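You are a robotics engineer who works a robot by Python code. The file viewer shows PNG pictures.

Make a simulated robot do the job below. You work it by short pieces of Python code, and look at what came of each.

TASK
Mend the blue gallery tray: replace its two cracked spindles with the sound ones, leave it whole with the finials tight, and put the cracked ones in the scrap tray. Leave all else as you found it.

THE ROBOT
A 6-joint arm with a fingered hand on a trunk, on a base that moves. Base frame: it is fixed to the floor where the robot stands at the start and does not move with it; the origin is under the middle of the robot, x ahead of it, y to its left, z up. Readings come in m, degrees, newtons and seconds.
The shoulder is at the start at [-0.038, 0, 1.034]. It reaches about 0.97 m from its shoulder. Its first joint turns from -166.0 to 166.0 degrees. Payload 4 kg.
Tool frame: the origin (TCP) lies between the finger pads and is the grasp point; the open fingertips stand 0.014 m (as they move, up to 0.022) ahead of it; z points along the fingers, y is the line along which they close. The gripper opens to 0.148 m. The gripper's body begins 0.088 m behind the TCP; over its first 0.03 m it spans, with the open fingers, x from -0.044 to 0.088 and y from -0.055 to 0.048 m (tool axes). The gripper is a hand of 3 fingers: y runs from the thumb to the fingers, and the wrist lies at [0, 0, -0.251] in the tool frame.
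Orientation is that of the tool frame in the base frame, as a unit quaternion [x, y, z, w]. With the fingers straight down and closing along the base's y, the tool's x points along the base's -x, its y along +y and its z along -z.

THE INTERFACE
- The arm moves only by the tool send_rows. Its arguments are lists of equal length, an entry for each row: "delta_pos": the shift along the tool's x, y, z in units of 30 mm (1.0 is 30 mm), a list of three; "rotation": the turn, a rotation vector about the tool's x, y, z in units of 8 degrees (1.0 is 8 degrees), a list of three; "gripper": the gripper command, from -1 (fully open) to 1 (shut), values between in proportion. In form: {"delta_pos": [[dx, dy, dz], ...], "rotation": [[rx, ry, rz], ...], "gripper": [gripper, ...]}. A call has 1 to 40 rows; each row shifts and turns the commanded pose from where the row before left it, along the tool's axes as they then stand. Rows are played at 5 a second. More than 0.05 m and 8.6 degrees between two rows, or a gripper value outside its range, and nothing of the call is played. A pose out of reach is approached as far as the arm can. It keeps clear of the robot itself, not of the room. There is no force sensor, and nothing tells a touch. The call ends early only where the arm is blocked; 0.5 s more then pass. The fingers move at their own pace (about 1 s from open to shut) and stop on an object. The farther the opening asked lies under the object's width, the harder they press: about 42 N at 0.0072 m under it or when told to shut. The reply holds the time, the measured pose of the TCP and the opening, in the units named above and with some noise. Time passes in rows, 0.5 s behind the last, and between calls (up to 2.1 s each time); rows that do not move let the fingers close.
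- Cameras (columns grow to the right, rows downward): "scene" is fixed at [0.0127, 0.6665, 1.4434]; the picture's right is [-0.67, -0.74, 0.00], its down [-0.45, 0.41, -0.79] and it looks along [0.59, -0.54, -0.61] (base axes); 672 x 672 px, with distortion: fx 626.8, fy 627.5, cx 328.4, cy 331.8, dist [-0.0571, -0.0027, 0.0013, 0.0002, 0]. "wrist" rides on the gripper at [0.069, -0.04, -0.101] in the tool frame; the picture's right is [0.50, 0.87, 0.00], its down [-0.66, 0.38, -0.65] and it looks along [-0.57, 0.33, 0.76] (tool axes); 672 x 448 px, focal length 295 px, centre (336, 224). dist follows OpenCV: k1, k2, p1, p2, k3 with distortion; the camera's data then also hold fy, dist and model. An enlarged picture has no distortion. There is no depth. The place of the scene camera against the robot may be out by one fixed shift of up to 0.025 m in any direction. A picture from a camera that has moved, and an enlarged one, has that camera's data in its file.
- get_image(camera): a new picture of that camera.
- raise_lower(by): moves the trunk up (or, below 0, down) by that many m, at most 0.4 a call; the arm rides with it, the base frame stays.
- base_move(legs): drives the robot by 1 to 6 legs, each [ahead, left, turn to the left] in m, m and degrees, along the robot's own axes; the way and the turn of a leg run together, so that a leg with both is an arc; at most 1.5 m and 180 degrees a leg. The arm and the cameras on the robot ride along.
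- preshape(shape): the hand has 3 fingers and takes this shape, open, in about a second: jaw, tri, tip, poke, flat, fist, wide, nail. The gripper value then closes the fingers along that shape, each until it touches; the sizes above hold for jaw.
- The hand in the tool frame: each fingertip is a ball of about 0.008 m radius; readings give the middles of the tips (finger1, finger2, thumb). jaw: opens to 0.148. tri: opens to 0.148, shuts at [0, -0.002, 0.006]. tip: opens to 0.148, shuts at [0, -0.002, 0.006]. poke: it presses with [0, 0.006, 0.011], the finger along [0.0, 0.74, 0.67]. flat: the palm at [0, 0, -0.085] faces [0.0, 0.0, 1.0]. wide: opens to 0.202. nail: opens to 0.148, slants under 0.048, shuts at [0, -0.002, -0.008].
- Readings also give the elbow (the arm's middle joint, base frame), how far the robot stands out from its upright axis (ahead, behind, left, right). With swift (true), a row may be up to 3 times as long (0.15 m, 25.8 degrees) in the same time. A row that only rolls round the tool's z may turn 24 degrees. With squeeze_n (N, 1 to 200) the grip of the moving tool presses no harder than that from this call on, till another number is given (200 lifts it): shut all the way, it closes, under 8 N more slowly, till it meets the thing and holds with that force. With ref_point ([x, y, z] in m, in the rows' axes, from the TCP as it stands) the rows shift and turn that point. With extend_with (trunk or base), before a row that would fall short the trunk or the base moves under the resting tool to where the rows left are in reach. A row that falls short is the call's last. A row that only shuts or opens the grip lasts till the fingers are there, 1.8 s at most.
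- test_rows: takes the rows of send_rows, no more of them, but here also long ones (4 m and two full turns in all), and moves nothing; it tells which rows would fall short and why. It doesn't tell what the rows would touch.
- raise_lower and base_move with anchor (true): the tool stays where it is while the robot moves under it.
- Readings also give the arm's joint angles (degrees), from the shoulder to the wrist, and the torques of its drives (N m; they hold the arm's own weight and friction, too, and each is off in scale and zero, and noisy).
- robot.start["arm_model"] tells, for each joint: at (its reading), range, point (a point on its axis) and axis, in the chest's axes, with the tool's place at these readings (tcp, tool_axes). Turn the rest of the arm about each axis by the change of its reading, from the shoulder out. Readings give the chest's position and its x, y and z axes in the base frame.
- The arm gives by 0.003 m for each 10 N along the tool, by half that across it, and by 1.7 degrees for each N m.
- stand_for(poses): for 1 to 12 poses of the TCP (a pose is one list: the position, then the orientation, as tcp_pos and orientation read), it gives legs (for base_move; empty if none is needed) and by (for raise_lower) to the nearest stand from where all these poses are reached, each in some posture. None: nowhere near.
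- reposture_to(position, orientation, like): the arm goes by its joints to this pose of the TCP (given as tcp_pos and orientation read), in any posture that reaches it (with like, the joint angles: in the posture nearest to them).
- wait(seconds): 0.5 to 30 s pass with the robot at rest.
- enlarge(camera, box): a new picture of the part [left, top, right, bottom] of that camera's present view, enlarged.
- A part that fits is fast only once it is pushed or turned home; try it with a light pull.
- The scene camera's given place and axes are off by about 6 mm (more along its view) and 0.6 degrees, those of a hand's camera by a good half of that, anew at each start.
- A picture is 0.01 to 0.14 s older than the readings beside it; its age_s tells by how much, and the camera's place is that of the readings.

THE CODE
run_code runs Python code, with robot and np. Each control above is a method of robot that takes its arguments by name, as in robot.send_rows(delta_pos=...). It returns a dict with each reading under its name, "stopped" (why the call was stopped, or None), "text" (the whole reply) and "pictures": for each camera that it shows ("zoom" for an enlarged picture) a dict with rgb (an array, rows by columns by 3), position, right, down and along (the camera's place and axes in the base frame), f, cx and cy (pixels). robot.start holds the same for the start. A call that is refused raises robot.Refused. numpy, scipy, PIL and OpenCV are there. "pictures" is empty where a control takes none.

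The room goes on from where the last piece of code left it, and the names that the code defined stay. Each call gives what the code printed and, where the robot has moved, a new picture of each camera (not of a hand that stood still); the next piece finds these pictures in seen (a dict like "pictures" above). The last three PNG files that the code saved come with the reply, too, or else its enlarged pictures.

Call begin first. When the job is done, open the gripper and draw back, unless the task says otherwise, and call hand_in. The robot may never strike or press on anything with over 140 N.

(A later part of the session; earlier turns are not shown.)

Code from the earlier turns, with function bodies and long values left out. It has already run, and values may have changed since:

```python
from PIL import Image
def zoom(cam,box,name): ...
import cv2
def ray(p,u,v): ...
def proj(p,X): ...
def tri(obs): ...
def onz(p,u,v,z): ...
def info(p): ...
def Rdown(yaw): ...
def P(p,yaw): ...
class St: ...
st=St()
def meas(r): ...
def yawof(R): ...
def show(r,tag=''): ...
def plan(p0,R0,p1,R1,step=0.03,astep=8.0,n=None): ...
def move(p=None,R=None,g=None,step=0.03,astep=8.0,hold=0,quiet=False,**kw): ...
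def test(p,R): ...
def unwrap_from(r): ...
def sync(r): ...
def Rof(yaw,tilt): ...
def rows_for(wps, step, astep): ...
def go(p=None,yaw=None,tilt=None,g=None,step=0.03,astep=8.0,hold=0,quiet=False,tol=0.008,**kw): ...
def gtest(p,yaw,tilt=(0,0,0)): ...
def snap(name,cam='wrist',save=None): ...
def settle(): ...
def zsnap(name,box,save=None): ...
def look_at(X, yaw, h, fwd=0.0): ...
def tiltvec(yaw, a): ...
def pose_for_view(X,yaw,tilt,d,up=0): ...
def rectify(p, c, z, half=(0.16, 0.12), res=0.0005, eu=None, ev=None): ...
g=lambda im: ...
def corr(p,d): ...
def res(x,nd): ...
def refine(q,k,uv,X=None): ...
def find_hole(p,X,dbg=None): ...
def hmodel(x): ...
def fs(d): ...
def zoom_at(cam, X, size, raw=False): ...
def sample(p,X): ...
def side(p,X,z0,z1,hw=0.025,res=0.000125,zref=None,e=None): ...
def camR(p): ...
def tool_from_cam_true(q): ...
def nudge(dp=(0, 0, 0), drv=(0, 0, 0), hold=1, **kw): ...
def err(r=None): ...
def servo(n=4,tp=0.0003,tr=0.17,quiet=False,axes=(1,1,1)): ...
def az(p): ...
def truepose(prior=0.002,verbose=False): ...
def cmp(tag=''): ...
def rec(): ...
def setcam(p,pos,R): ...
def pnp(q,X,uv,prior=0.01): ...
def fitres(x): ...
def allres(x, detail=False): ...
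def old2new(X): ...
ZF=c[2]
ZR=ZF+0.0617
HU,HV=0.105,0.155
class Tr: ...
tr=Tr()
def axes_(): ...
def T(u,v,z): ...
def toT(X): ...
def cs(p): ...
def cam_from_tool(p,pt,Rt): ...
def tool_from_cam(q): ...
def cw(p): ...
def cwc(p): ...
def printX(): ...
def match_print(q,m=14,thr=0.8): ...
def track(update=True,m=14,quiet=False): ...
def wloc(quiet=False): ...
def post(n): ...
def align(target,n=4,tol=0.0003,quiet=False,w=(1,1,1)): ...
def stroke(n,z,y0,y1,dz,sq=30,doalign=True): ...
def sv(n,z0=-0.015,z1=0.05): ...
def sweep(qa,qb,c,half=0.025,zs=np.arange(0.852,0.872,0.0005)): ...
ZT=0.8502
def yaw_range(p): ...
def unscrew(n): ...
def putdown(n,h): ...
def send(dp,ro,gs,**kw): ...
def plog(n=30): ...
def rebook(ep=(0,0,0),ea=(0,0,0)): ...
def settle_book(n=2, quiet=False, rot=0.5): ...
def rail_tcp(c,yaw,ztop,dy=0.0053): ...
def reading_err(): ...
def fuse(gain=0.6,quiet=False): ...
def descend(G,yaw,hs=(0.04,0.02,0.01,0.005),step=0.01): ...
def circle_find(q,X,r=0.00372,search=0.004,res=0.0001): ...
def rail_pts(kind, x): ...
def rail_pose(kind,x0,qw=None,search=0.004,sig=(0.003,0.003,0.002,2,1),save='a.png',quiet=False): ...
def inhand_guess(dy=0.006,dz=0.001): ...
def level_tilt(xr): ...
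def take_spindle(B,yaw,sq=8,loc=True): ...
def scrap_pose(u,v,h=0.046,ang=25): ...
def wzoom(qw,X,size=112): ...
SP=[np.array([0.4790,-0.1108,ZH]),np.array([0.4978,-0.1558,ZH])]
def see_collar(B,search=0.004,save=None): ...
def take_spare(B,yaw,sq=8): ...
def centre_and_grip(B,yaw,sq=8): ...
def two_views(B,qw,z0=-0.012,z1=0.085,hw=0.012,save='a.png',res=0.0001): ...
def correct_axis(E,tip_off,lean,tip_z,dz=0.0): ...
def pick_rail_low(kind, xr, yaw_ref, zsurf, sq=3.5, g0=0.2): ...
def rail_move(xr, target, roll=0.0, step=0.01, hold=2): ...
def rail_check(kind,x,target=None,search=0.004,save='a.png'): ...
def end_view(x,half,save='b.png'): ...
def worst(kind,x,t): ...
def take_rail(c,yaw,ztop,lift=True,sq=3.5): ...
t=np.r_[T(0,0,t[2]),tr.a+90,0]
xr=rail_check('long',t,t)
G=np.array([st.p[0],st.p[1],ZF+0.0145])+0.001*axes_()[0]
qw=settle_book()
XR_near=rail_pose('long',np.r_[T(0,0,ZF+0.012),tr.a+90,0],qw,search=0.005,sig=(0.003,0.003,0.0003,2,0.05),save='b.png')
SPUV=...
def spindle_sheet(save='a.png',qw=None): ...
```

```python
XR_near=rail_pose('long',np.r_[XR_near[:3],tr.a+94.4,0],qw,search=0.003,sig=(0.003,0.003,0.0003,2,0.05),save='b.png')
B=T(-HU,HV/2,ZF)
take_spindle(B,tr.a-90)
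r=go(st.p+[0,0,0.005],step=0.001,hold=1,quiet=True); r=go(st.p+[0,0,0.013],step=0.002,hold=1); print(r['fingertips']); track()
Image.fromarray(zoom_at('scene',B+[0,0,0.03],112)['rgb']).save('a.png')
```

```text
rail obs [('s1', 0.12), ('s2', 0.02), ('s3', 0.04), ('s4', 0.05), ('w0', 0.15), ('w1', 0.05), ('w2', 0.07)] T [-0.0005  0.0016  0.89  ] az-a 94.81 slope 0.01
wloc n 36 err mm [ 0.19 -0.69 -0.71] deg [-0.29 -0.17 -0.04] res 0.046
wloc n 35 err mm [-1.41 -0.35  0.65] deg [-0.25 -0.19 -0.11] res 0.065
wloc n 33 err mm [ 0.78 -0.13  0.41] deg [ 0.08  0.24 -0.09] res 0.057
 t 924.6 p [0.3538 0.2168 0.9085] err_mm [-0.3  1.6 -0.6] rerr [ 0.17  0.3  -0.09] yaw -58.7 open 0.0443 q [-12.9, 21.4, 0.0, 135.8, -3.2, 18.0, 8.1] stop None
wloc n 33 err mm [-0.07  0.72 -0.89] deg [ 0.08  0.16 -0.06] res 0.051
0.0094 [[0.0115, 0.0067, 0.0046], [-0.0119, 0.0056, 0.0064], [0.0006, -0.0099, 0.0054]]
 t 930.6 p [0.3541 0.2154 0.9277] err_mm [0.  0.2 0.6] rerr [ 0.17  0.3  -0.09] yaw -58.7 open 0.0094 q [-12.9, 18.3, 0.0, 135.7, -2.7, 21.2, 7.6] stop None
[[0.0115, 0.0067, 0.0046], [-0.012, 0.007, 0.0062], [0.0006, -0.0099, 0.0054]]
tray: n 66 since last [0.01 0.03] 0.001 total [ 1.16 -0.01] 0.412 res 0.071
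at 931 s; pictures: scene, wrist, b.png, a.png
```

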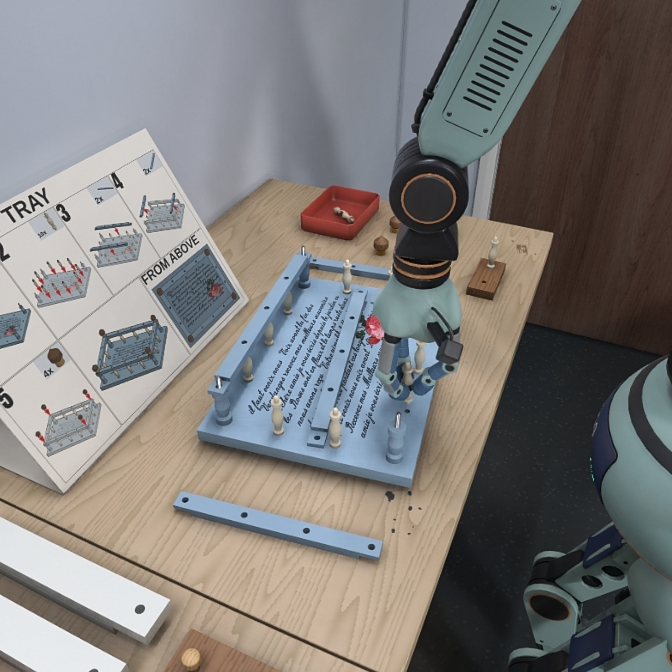

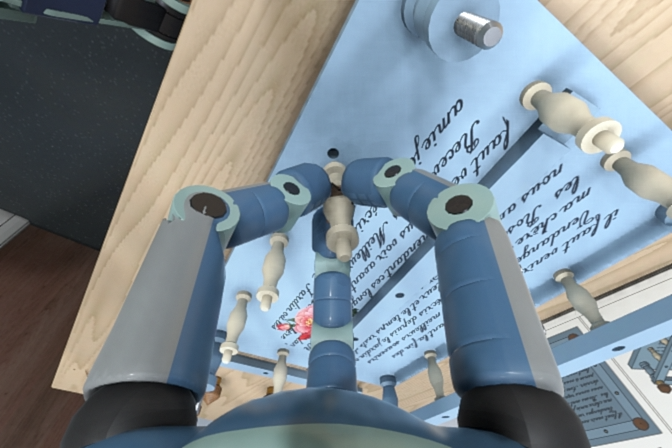

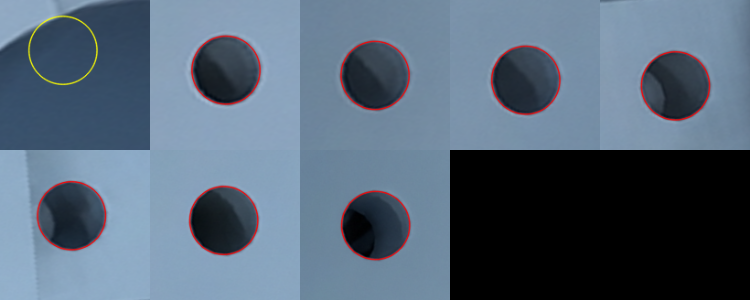

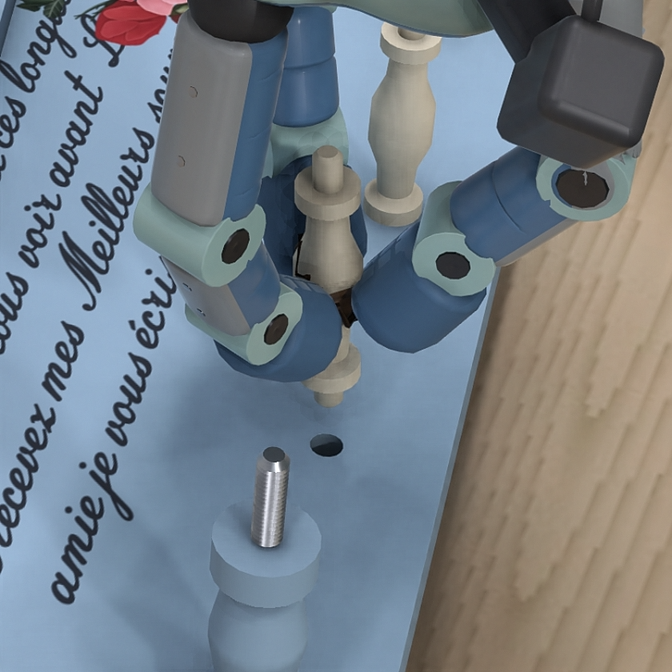

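```python
go([st.p[0],st.p[1],1.03],step=0.015,quiet=True)
go(T(0.07,-0.33,1.03),step=0.025,quiet=True)
S=cs(robot.get_image(camera='scene')['pictures']['scene'])
print([toT(onz(S,u,v,ZT+0.009)) for u,v in ((334,209),(354,222))])
X,tl=scrap_pose(0.127,-0.452); yw=az(X)-150
go(X+[0,0,0.07],yaw=yw,tilt=tl,step=0.015,hold=1); fuse(0.7)
```

```text
[array([ 0.1433, -0.4628,  0.8592]), array([ 0.0908, -0.4199,  0.8592])]
 t 940.0 p [ 0.8285 -0.1136  0.9671] err_mm [0.4 2.1 0.9] rerr [ 0.29 -0.23  0.19] yaw -157.1 open 0.0088 q [33.5, 52.4, 0.0, 63.0, 5.2, 35.2, 56.7] stop None
  fuse [-0.4  3.3  0.3] [ 0.27 -0.27  0.21]
at 940 s; pictures: scene, wrist
```

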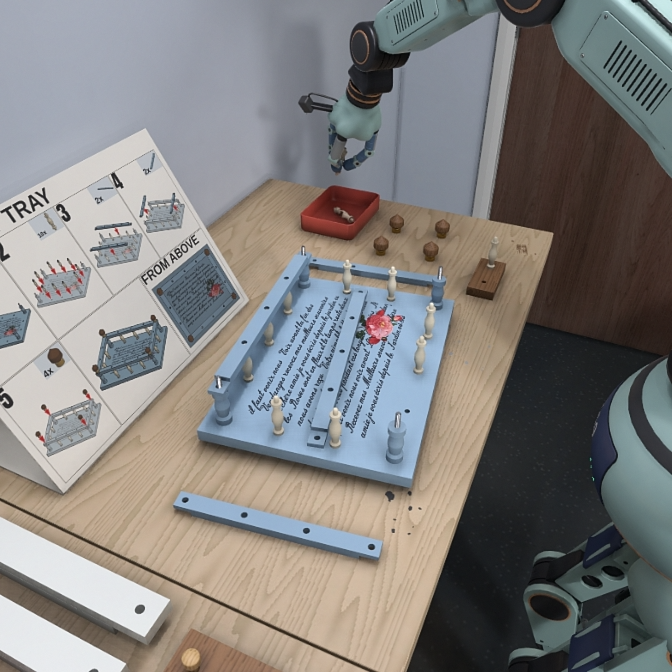

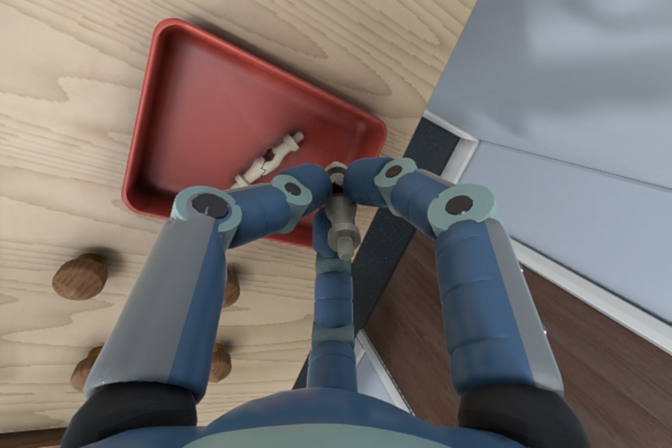

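```python
X,tl=scrap_pose(0.139,-0.427)
go(X+[0,0,0.03],tilt=tl,step=0.008,quiet=True); go(X-[0,0,0.003],step=0.004,hold=1)
go(g=0.5,hold=3,quiet=True)
go(X+[0,0,0.09],step=0.01,quiet=True)
Image.fromarray(zoom_at('scene',X-[0,0,0.03],112)['rgb']).save('b.png')
def take_spare(B,yaw):
    ims=[]; B=B.copy()
    go([B[0],B[1],1.0],yaw=yaw,tilt=[0,0,0],g=0.42,quiet=True); fuse(0.8)
    for h,stp in ((0.06,0.02),(0.035,0.008),(0.015,0.006),(0.003,0.004)):
        go(B+[0,0,0.031+h],yaw=yaw,tilt=[0,0,0],step=stp,hold=1,quiet=True)
        e,a=reading_err(); rebook([0,0,e[2]*0.5],a*0.3)
        Y,fr,dbg=see_collar(B); ims.append(cv2.resize(dbg,(200,200))); d=Y-B; d[2]=0
        print(h,'read',np.round(e*1000,1),'collar off',np.round(d*1000,2),round(fr,2))
        if fr>0.3: rebook(-d*0.8)
    go(B+[0,0,0.031],yaw=yaw,tilt=[0,0,0],step=0.002,hold=1)
    Y,fr,dbg=see_collar(B); ims.append(cv2.resize(dbg,(200,200))); print('final',np.round((Y-B)*1000,2),fr)
    Image.fromarray(np.hstack(ims)).save('a.png')
take_spare(SP[1],tr.a-69)
```

```text
t 943.6 p [ 0.8253 -0.0875  0.8932] err_mm [-0.   0.6  0. ] rerr [ 0.14 -0.01  0.33] yaw -154.3 open 0.0097 q [31.2, 57.9, 0.0, 64.7, 5.6, 28.1, 55.6] stop None
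  fuse [1.6 2.2 0.7] [-0.06 -0.03  0.47]
0.06 read [-0.5 -0.4 -0.9] collar off [0.85 0.38 0.  ] 0.35
0.035 read [ 0.3 -1.2  0.3] collar off [-2.9   1.16  0.  ] 0.33
0.015 read [-2.5  0.2 -0. ] collar off [ 1.36 -0.23  0.  ] 0.44
0.003 read [-1.  -0.9 -0.8] collar off [ 0.45 -0.2   0.  ] 0.6
 t 957.0 p [ 0.4972 -0.1573  0.8977] err_mm [-0.6 -1.5  0.7] rerr [-0.11  0.04 -0.13] yaw -37.7 open 0.0443 q [45.6, 33.2, 0.0, 115.0, 7.6, 28.3, -80.9] stop None
final [-0.08  0.44 50.  ] 0.5833333333333334
at 957 s; pictures: scene, wrist, b.png, a.png
```

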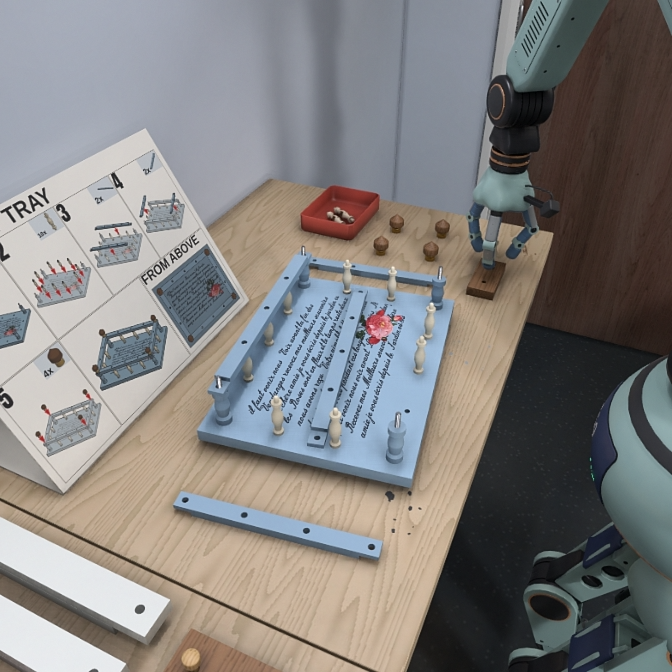

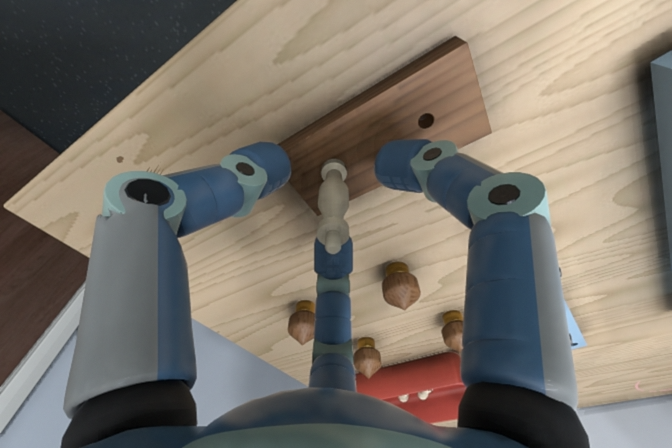

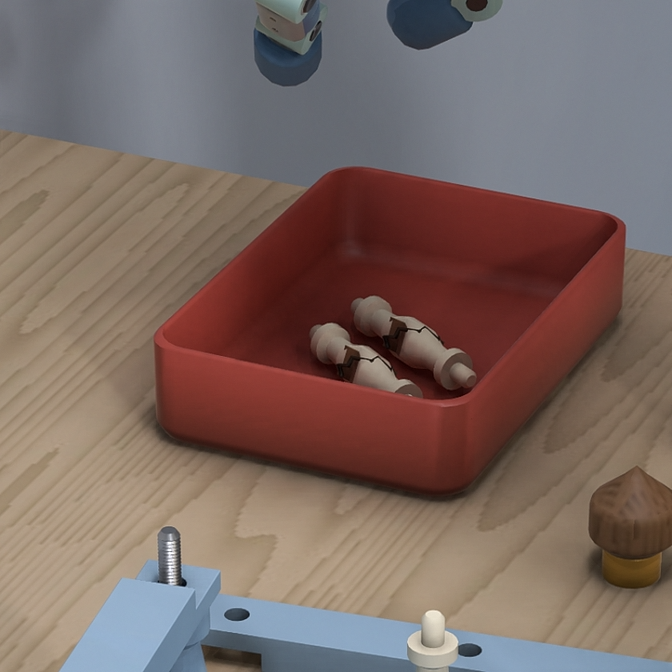

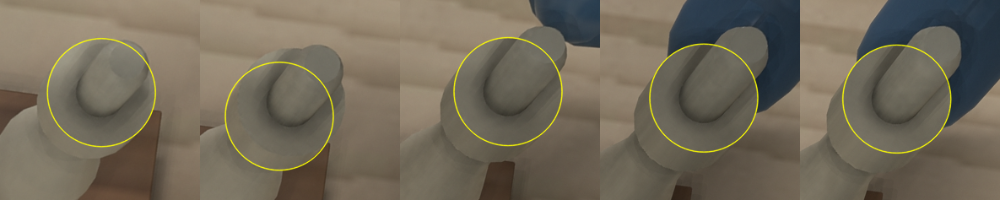

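```python
r=go(g=1,hold=6,squeeze_n=8,quiet=True); print(r['opening'],r['fingertips'])
go(st.p+[0,0,0.005],step=0.001,quiet=True); r=go(st.p+[0,0,0.015],step=0.002,hold=1); print(r['fingertips'])
Image.fromarray(zoom_at('scene',SP[1]+[0,0,0.03],112)['rgb']).save('b.png')
go([st.p[0],st.p[1],1.03],step=0.015,quiet=True)
B=T(-HU,HV/2,ZF); yw=46
go([B[0],B[1],1.03],yaw=yw,tilt=[0,0,0],step=0.02,quiet=True)
for h,stp in ((0.06,0.015),(0.025,0.008),(0.013,0.004)):
    go(B+[0,0,0.031+h],yaw=yw,tilt=[0,0,0],step=stp,hold=1,quiet=True); qw=settle_book()
E,qs,qz=two_views(B,qw,z1=0.08); print(E,st.p-B,st.tilt)
```

```text
0.0118 [[0.0111, 0.0055, 0.0045], [-0.0102, 0.0069, 0.0044], [0.0008, -0.013, 0.0048]]
 t 963.2 p [ 0.4961 -0.1568  0.9169] err_mm [-1.7 -1.  -0.1] rerr [-0.11  0.04 -0.13] yaw -37.7 open 0.0115 q [45.8, 30.7, 0.0, 115.2, 7.1, 30.7, -80.5] stop None
[[0.0111, 0.0055, 0.0045], [-0.0102, 0.0069, 0.0044], [0.0008, -0.013, 0.0048]]
wloc n 36 err mm [-0.44 -0.98  0.44] deg [0.09 0.16 0.08] res 0.049
wloc n 30 err mm [-0.91  0.47 -0.61] deg [0.02 0.22 0.05] res 0.057
wloc n 27 err mm [-0.   -0.05  0.43] deg [-0.02  0.3   0.1 ] res 0.08
[[-0.7864 -0.6177]
 [ 0.9672 -0.2539]] [-0.     -0.      0.0444] [-0.0101  0.1478 -0.0001]
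at 974 s; pictures: scene, wrist, b.png, a.png
```

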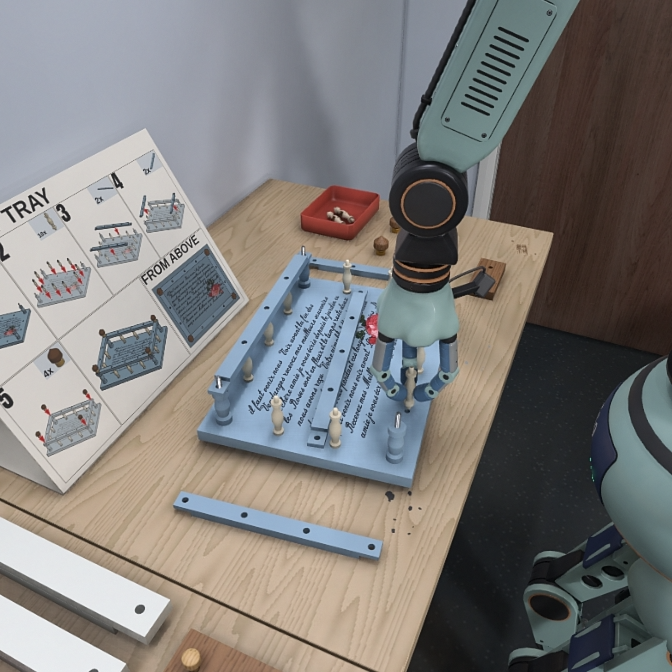

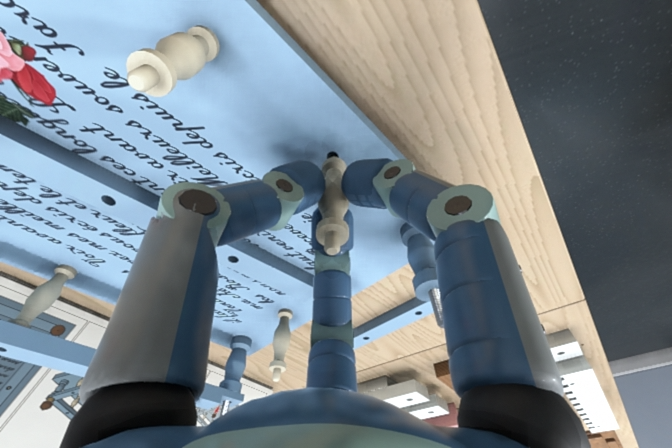

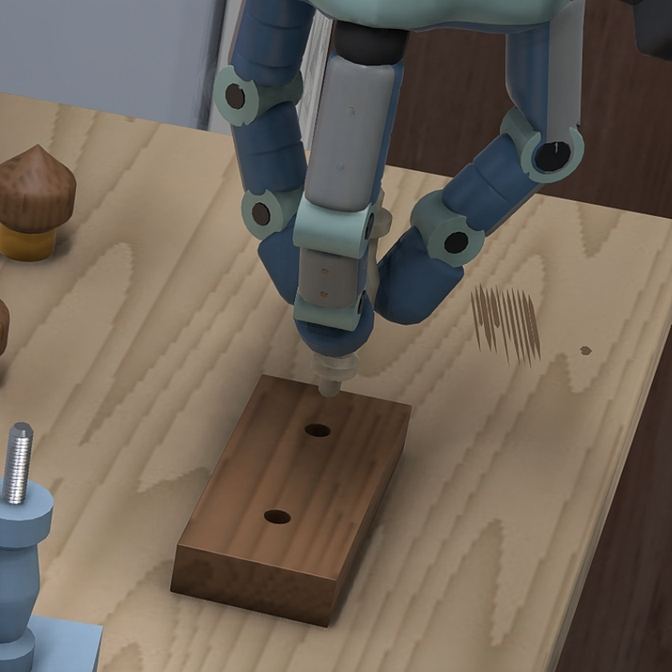

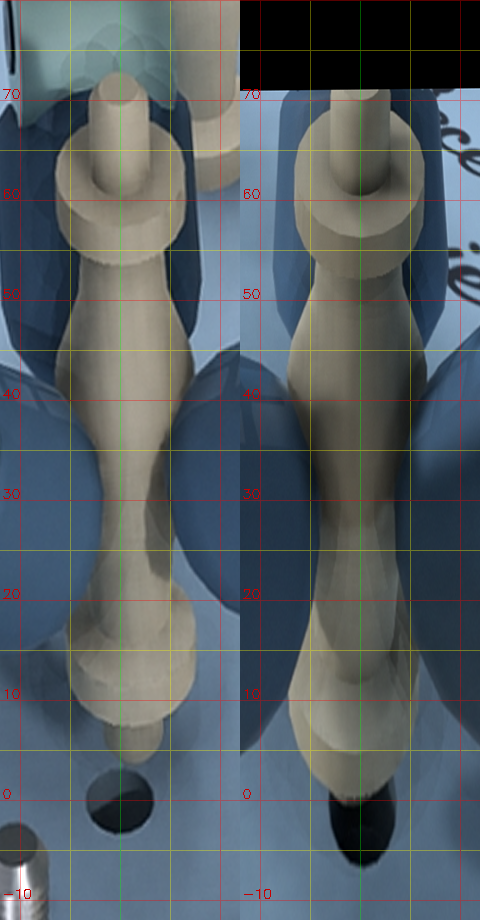

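```python
correct_axis(E,[1.4,-1.1],[-0.0234,0.015],ZF+0.005,dz=-0.002)
qw,ep,ea=wloc(); E,qs,qz=two_views(B,qw,z1=0.075)
```

```text
d [-1.2983 -0.6135] rot [ 0.7789 -1.093   0.    ]
wloc n 27 err mm [ 0.1  -0.9   0.04] deg [ 0.08 -0.23  0.05] res 0.063
at 975 s; pictures: scene, wrist, a.png
```

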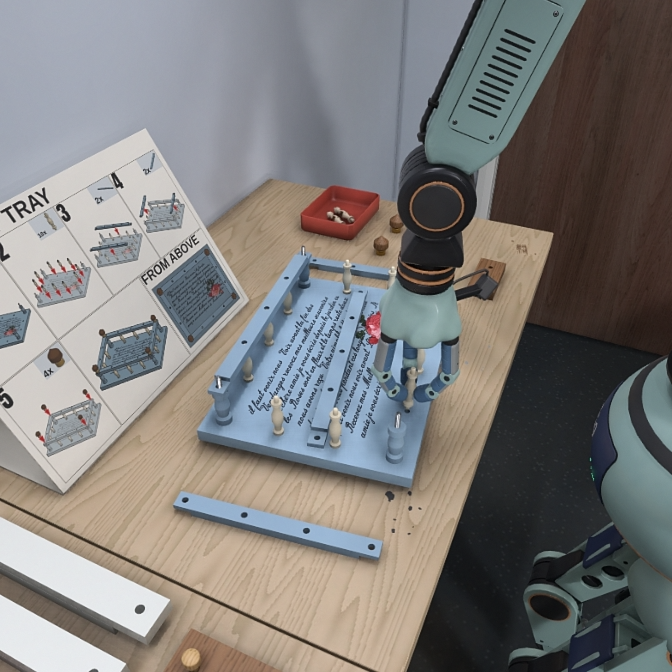

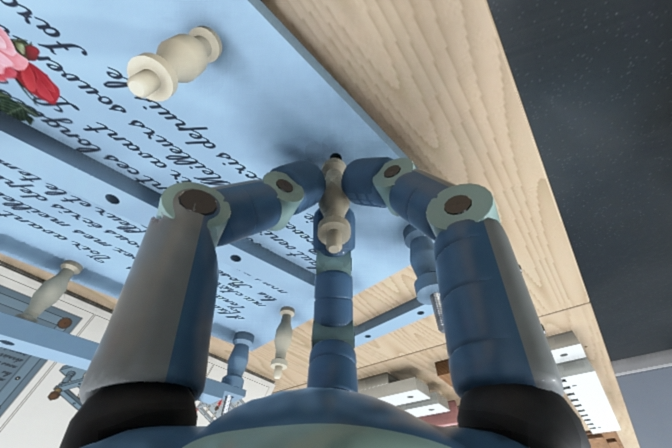

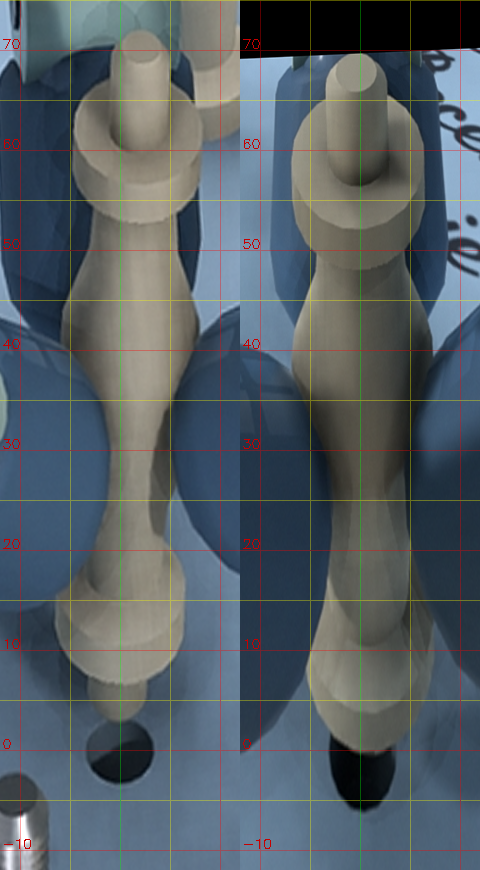

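```python
correct_axis(E,[-0.25,0.9],[0.019,-0.012],ZF+0.003,dz=-0.001)
qw,ep,ea=wloc(); E,qs,qz=two_views(B,qw,z1=0.075,save='b.png')
go(st.p-[0,0,0.004],step=0.0008,hold=1); qw,ep,ea=wloc(); two_views(B,qw,z1=0.075,save='a.png');
```

```text
d [ 0.7727 -0.5789] rot [-0.6294  0.8899  0.    ]
wloc n 27 err mm [ 0.71 -0.3  -0.04] deg [-0.03 -0.38  0.03] res 0.061
 t 976.8 p [0.3552 0.2154 0.9154] err_mm [ 0.8 -0.9 -0.2] rerr [ 0.04 -0.37 -0.  ] yaw 46.1 open 0.0114 q [-13.0, 20.0, 0.0, 136.2, -4.4, 18.3, -95.3] stop None
wloc n 25 err mm [ 0.22 -1.22  0.22] deg [-0.04 -0.42  0.02] res 0.059
at 977 s; pictures: scene, wrist, b.png, a.png
```

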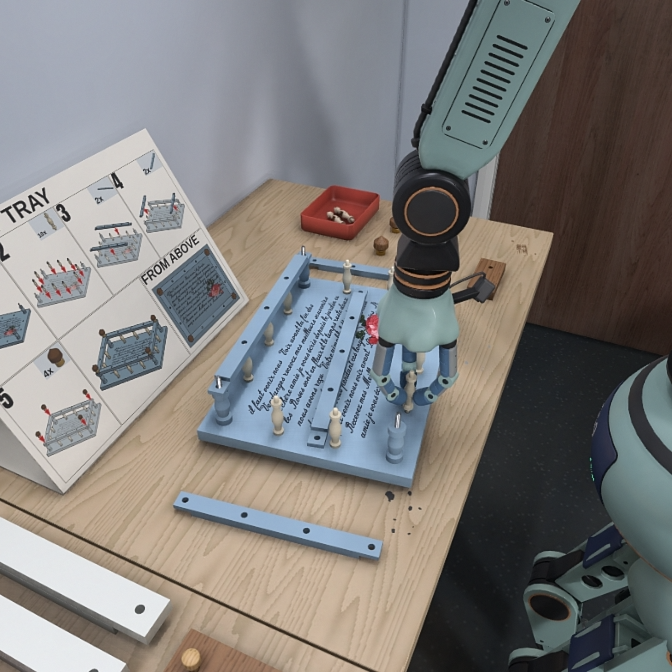

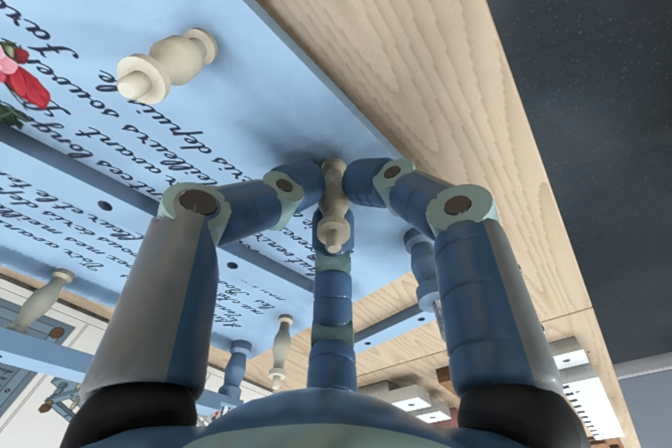

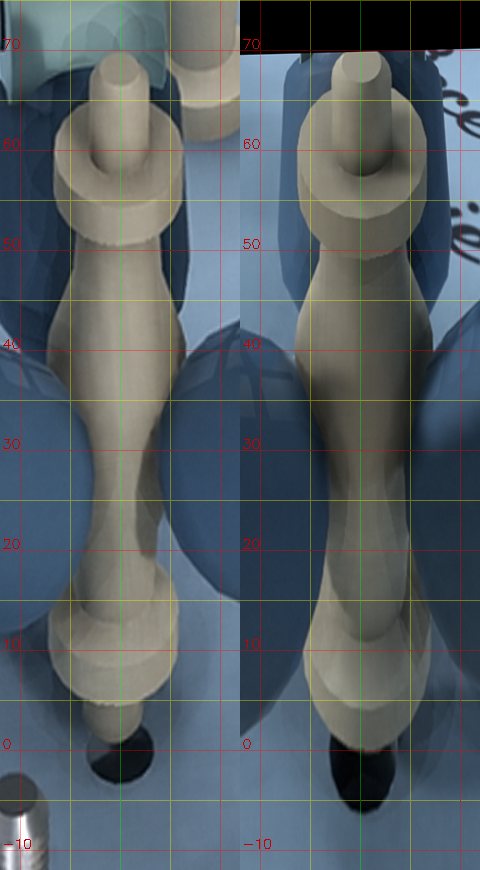

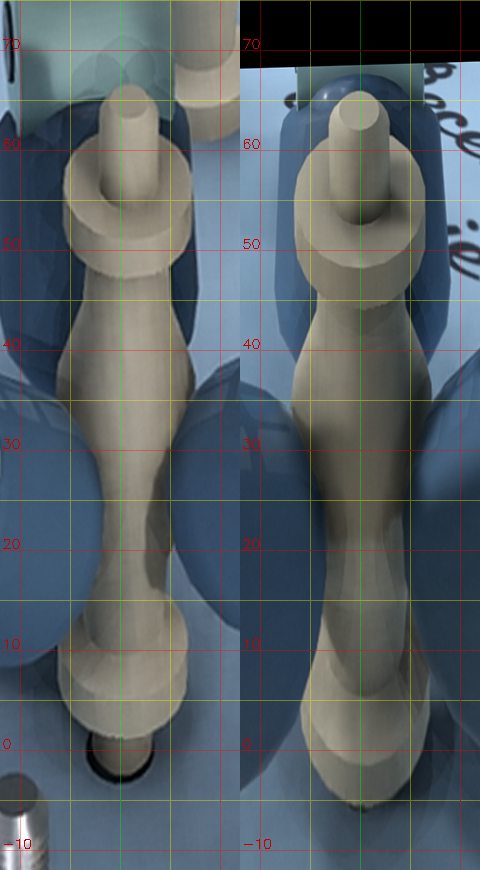

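```python
go(st.p+[0,0,-0.0072],step=0.0008,hold=1); qw,ep,ea=wloc(); two_views(B,qw,z1=0.075,save='a.png')
go(g=0.45,hold=1,quiet=True); go(st.p+[0,0,0.05],step=0.005,quiet=True); go(st.p+[0,0,0.03],tilt=[0,0,0],hold=1,quiet=True)
track(); qw=settle_book(); two_views(B,qw,z1=0.075,save='b.png');
```

```text
t 978.9 p [0.3539 0.215  0.9086] err_mm [-0.5 -1.3  0.2] rerr [ 0.04 -0.37 -0.  ] yaw 46.1 open 0.0114 q [-13.1, 21.3, 0.0, 136.1, -4.8, 17.3, -94.9] stop None
wloc n 24 err mm [ 0.62 -0.24  0.34] deg [-0.06 -0.41  0.04] res 0.067
tray: n 66 since last [ 0. -0.] 0.003 total [ 1.17 -0.02] 0.415 res 0.065
wloc n 40 err mm [-0.2  -0.31  0.41] deg [-0.26 -0.18 -0.01] res 0.053
at 984 s; pictures: scene, wrist, a.png, b.png
```

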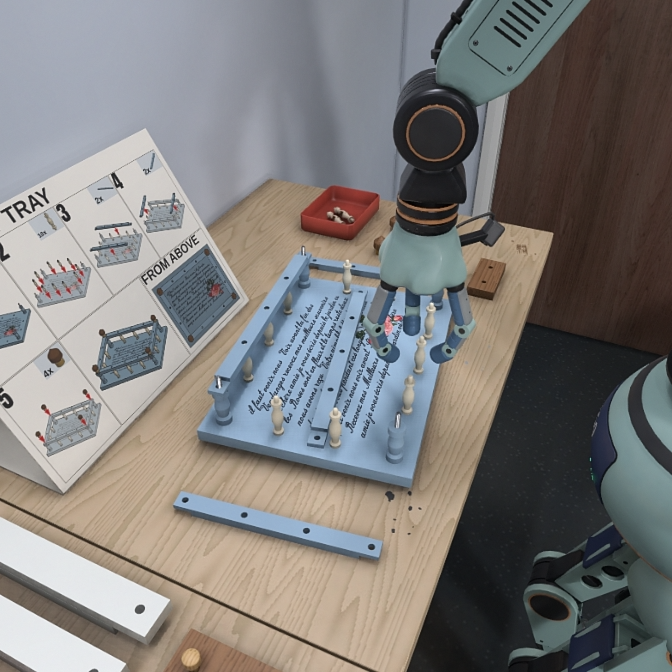

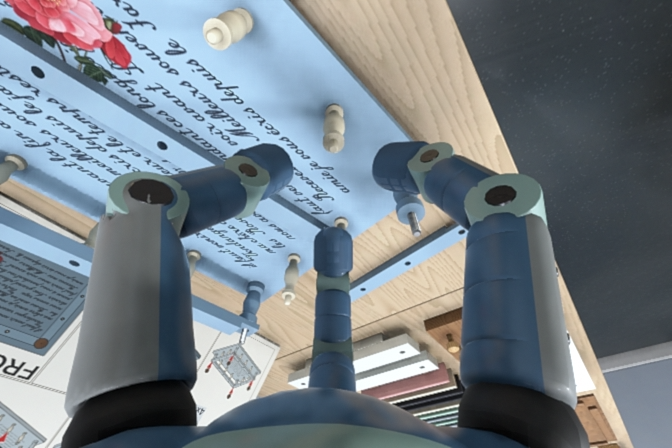

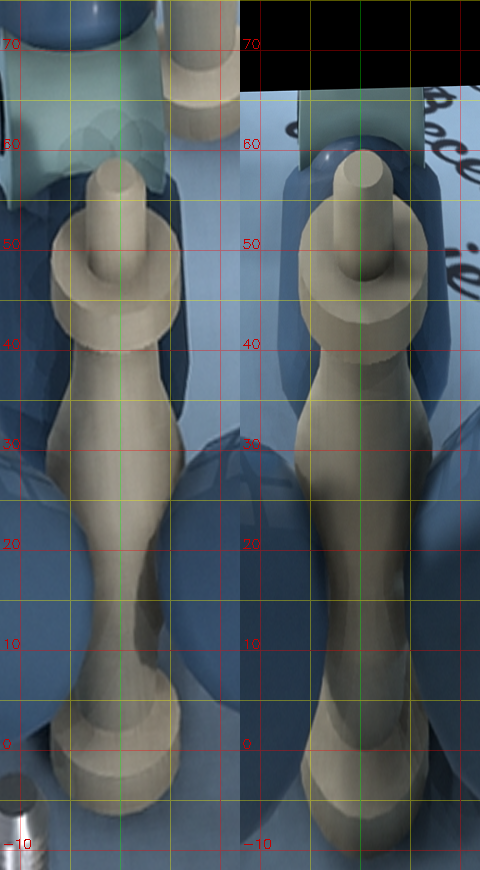

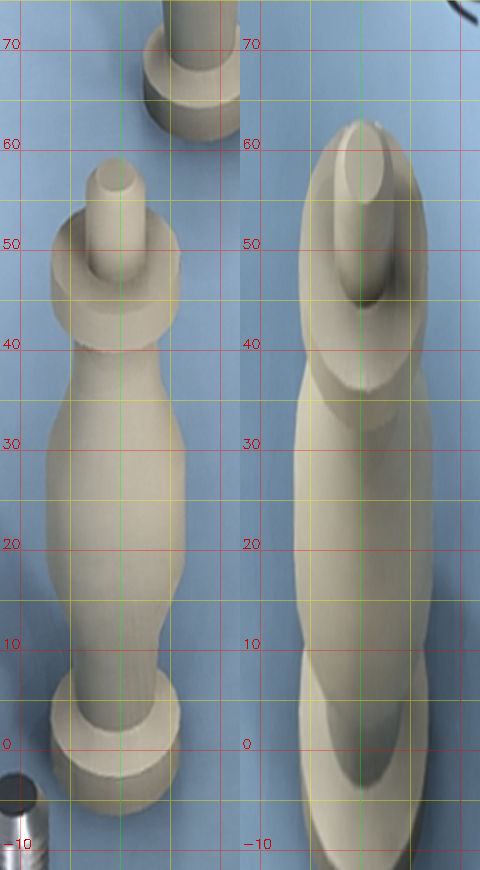

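```python
pick_rail_low('long',XR_near,tr.a-90,ZF)
qw,ep,ea=wloc()
xr=rail_pose('long',np.r_[XR_near[:3]+[0,0,0.006],XR_near[3],0],qw,search=0.005)
```

```text
wloc n 44 err mm [ 0.16 -0.47 -0.45] deg [ 0.14 -0.07  0.03] res 0.053
wloc n 34 err mm [ 0.91  0.59 -0.22] deg [ 0.16 -0.06  0.05] res 0.076
wloc n 23 err mm [-0.11 -0.42  1.24] deg [ 0.18 -0.03  0.09] res 0.076
wloc n 28 err mm [-0.4  -0.04 -0.18] deg [ 0.16 -0.06  0.09] res 0.093
 t 992.3 p [0.486  0.2074 0.8935] err_mm [-1.6 -1.1  1.2] rerr [-0.31 -0.1   0.02] yaw -53.7 open 0.0603 q [-2.1, 32.4, 0.0, 114.7, -0.9, 27.7, -9.7] stop None
0.0296 [[0.019, 0.0104, 0.0049], [-0.017, 0.0098, 0.0054], [-0.0006, -0.0221, 0.0062]]
 t 997.6 p [0.4881 0.2087 0.8986] err_mm [0.5 0.2 0.3] rerr [-0.36  0.05  0.02] yaw -53.7 open 0.0298 q [-2.2, 31.8, 0.0, 114.6, -1.1, 28.5, -9.4] stop None
[[0.019, 0.0104, 0.0049], [-0.017, 0.0098, 0.0054], [-0.0006, -0.0221, 0.0062]]
wloc n 25 err mm [0.39 0.24 0.06] deg [-0.27 -0.15  0.08] res 0.091
rail obs [('s2', 0.07), ('s3', 0.13), ('s4', 0.12), ('w1', 0.1), ('w2', 0.02)] T [-0.0004  0.0028  0.8953] az-a 93.35 slope -0.15
at 998 s; pictures: scene, wrist, a.png
```

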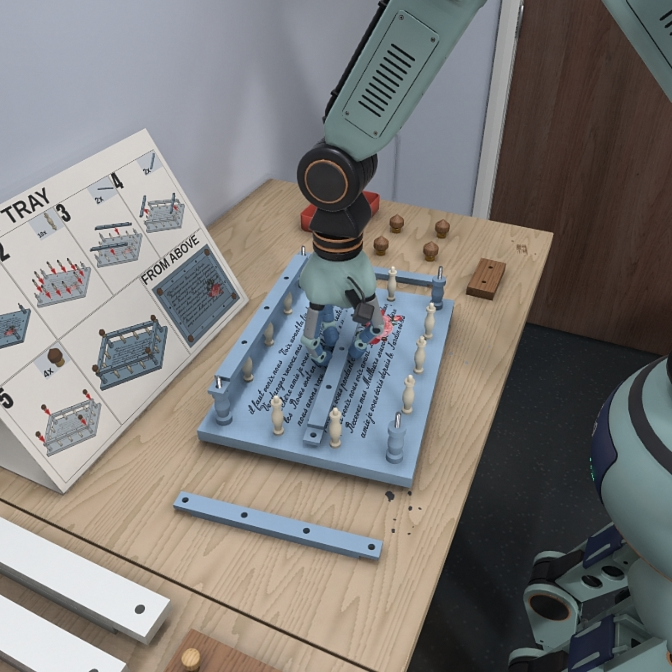

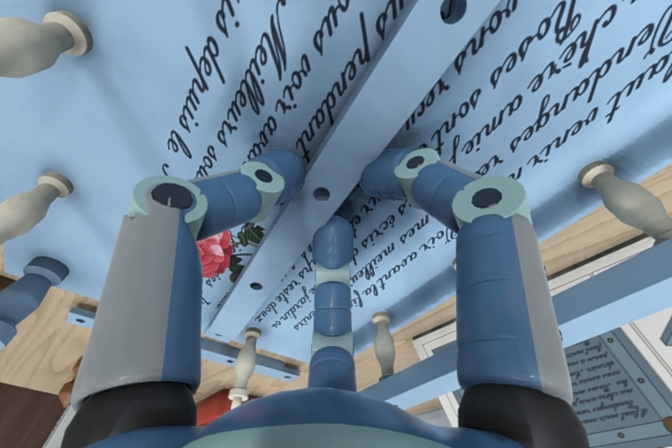

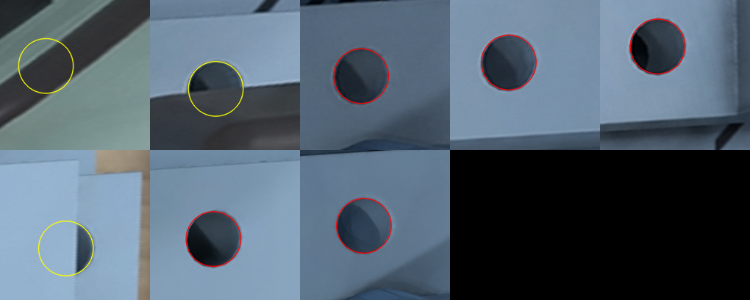

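```python
t=np.r_[T(0,0,xr[2]+0.002),tr.a+90,0]; rail_move(xr,t,step=0.002); xr=rail_check('long',t,t)
t=np.r_[T(0,0,ZR+0.035),tr.a+90,0]; rail_move(xr,t,step=0.008); xr=rail_check('long',t,t)
t=np.r_[T(-HU,0,ZR+0.035),tr.a+90,0]; rail_move(xr,t,step=0.012); xr=rail_check('long',t,t)
rail_move(xr,t); xr=rail_check('long',t,t); end_view(xr,0.165); print(st.last['fingertips'])
```

```text
ends off mm (u,v,z): [[-0.52, 0.53, 0.39], [-0.16, 0.53, -0.31]] top z -42.4 hand err [-0.2  0.5  0.2]
  ends off mm (u,v,z): [[2.42, 1.04, 0.21], [-3.28, 0.99, 0.24]] top z 35.2 hand err [-0.9  0.9  0.2]
  ends off mm (u,v,z): [[0.58, -0.88, -1.05], [-0.16, -0.88, 0.31]] top z 34.6 hand err [-0.4  0.3  0.3]
  ends off mm (u,v,z): [[0.37, 0.17, 0.09], [-0.34, 0.17, -1.15]] top z 34.5 hand err [-0.5  0.5 -0.2]
[[0.0205, 0.0105, 0.0046], [-0.0172, 0.0119, 0.0052], [-0.0006, -0.0221, 0.0062]]
at 1004 s; pictures: scene, wrist, a.png, b.png
```

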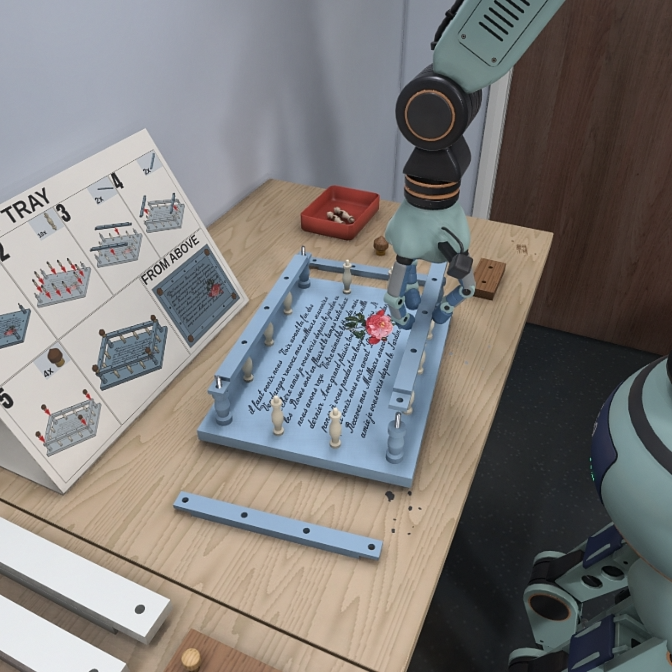

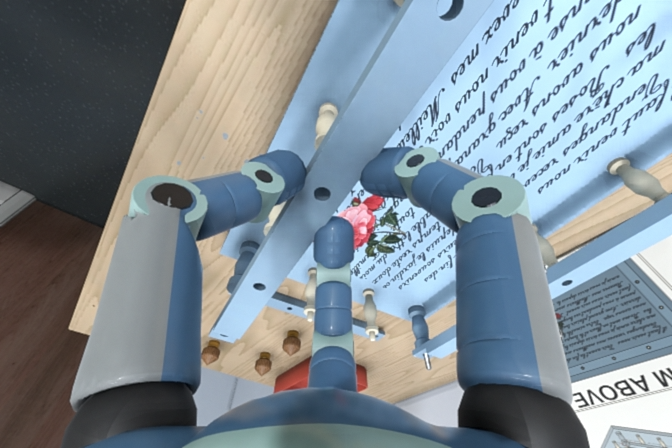

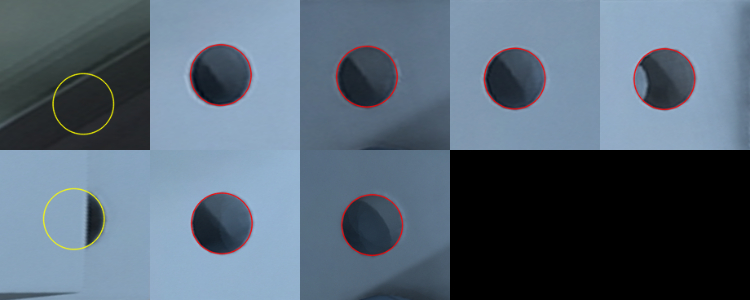

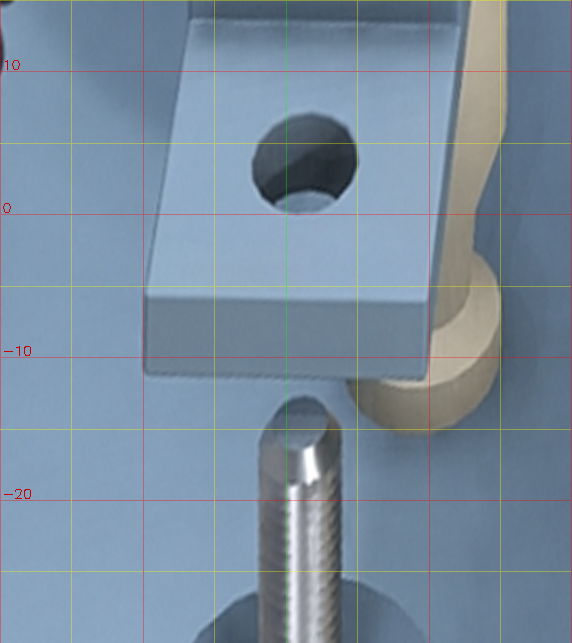

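```python
t=np.r_[T(-HU,0,ZR+0.027),tr.a+90,0]; rail_move(xr,t,roll=1.3,step=0.002); xr=rail_check('long',t,t)
t=np.r_[T(-HU,0,ZR+0.0235),tr.a+90,0]
for i in range(5):
    rail_move(xr,t,step=0.001); xr=rail_check('long',t,t)
    if worst('long',xr,t)<0.0008: break
if worst('long',xr,t)<0.001:
    for dz in (0.005,0.006):
        go(st.p-[0,0,dz],step=0.0008,hold=1,quiet=True); t[2]-=dz; xr=rail_check('long',t,t)
        if abs(xr[4])>0.7: break
track()
Image.fromarray(zoom_at('scene',T(-HU,0.02,ZR-0.01),230)['rgb']).save('b.png')
```

```text
ends off mm (u,v,z): [[-1.36, 0.38, 0.6], [0.61, 0.37, 0.77]] top z 27.7 hand err [-1.   0.5  0.2]
  ends off mm (u,v,z): [[0.49, -0.59, 0.1], [-0.54, -0.59, 0.07]] top z 23.6 hand err [-0.7  0.1  0.6]
  ends off mm (u,v,z): [[0.87, 0.02, 0.34], [-0.16, 0.02, 0.51]] top z 18.9 hand err [-0.6  0.7  0.6]
  ends off mm (u,v,z): [[0.92, -0.35, 0.14], [0.09, -0.36, 0.36]] top z 12.7 hand err [-0.4  0.5  0.5]
tray: n 97 since last [-0.01 -0.03] 0.005 total [ 1.16 -0.04] 0.42 res 0.066
at 1011 s; pictures: scene, wrist, a.png, b.png
```

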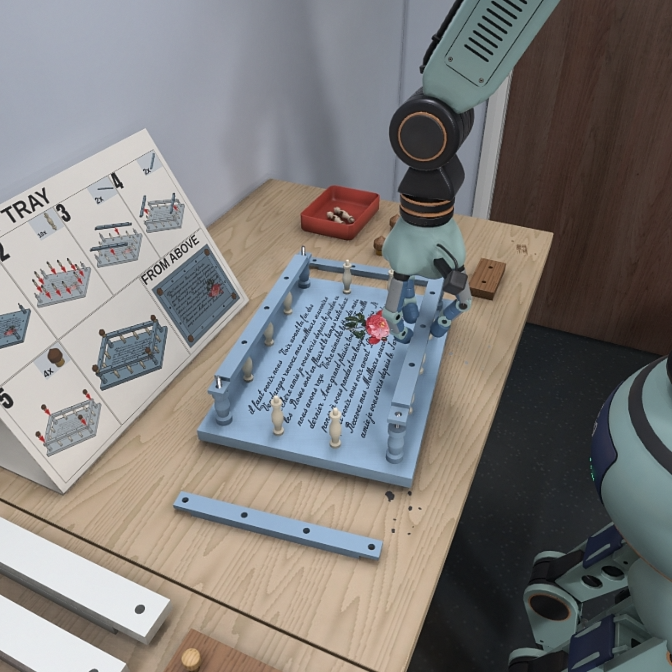

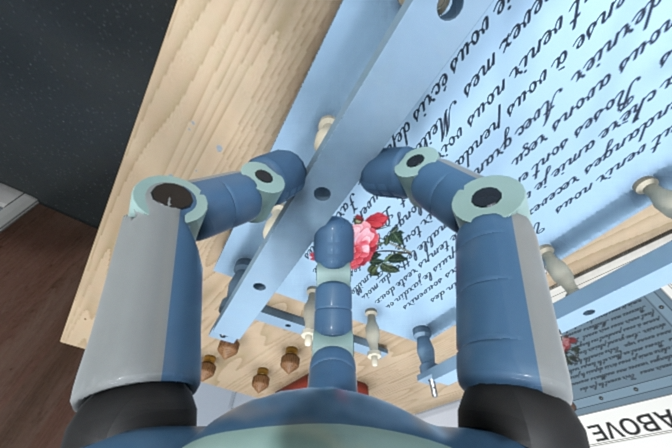

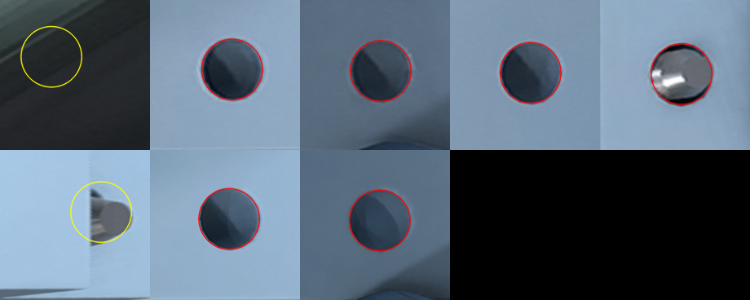

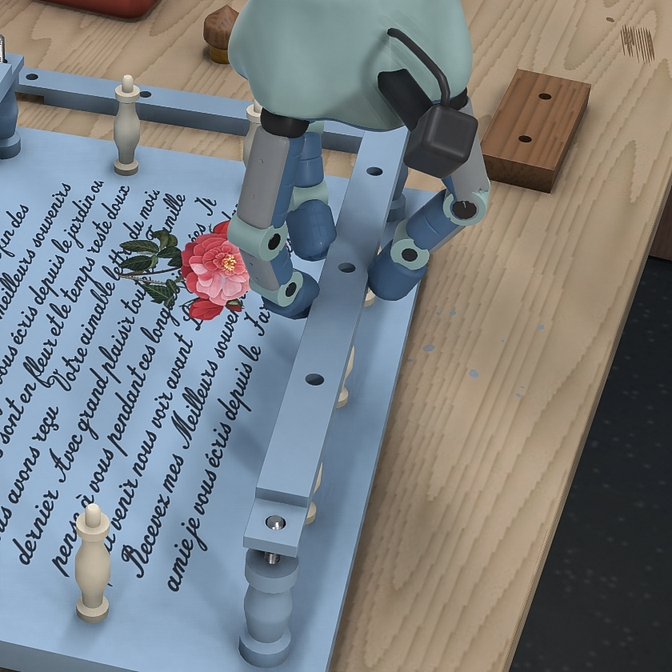

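```python
U,V=axes_()
go(st.p-[0,0,0.0065]-0.0005*U+0.0002*V,step=0.0008,hold=1,quiet=True); t[2]-=0.0065; xr=rail_check('long',t,t)
go(st.p-[0,0,0.005]-0.0005*U,step=0.0008,hold=1,quiet=True); t[2]-=0.005; xr=rail_check('long',t,t)
print(st.last['fingertips'])
```

```text
ends off mm (u,v,z): [[0.15, -0.73, 0.51], [-0.82, -0.74, 0.54]] top z 6.5 hand err [-0.5 -0.1  1. ]
  ends off mm (u,v,z): [[-0.7, -0.33, 0.75], [-0.82, -0.33, 1.03]] top z 1.9 hand err [-0.7  0.3  1.3]
[[0.0205, 0.0105, 0.0046], [-0.0172, 0.0119, 0.0052], [-0.0006, -0.0221, 0.0062]]
at 1015 s; pictures: scene, wrist, a.png
```

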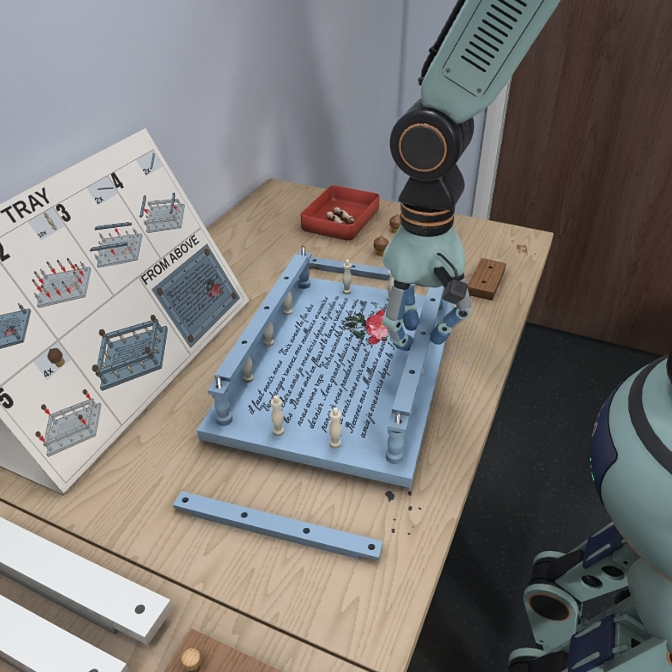

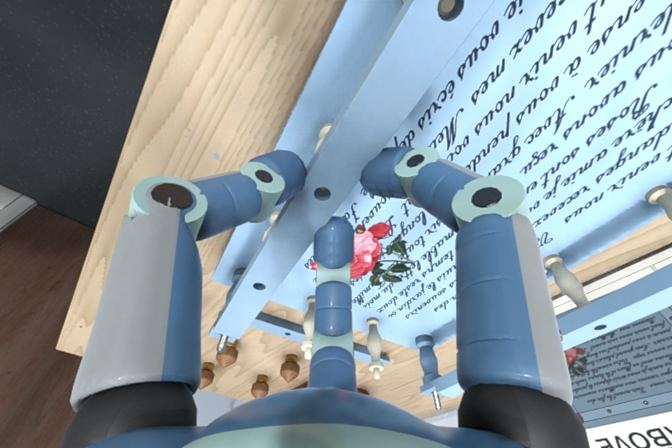

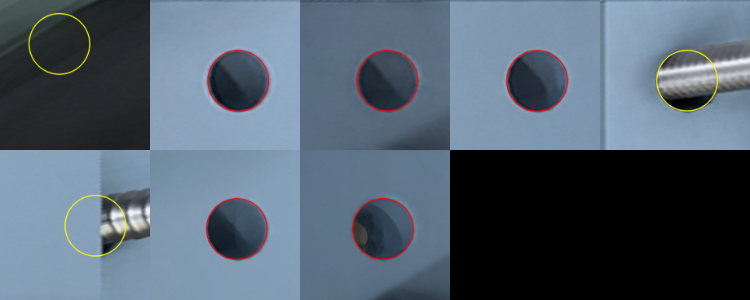

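```python
go(st.p-[0,0,0.0025]+0.0002*V,step=0.0008,hold=1,quiet=True); t[2]=ZR; xr=rail_check('long',t,t)
go(g=0.2,hold=1,quiet=True); go(st.p+[0,0,0.02],step=0.005,quiet=True); go([st.p[0],st.p[1],1.0],tilt=[0,0,0],hold=1,quiet=True)
def survey_rails(which=('N','F'),yaw=None):
    go(T(0.0,0.0,1.08),yaw=tr.a-210 if yaw is None else yaw,g=-1,hold=2,quiet=True); track(); qw=settle_book(quiet=True); out={}
    for k,n in enumerate(which):
        if n in 'NF': kind='long'; t=np.r_[T(HU*(1 if n=='F' else -1),0,ZR),tr.a+90,0]
        else: kind='short'; t=np.r_[T(0,HV*(1 if n=='L' else -1),ZR),tr.a,0]
        x=rail_pose(kind,t,qw,search=0.002,save='r%d.png'%k,quiet=True)
        D=rail_pts(kind,x)-rail_pts(kind,t); U,V=axes_(); out[n]=x
        print(n,'ends off mm (u,v,z):',[np.round(np.array([e@U,e@V,e[2]])*1000,2).tolist() for e in (D[0],D[-1])])
    return out
RP=survey_rails()
```

```text
ends off mm (u,v,z): [[-0.6, -0.38, 0.09], [-0.84, -0.38, -0.16]] top z -0.0 hand err [-0.4  0.1  1.8]
tray: n 98 since last [-0.  0.] 0.0 total [ 1.16 -0.04] 0.42 res 0.068
N ends off mm (u,v,z): [[-0.71, -0.35, 0.03], [-0.81, -0.35, -0.07]]
F ends off mm (u,v,z): [[-0.58, 0.1, -0.14], [0.49, 0.1, -0.4]]
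at 1023 s; pictures: scene, wrist, a.png, r0.png, r1.png
```

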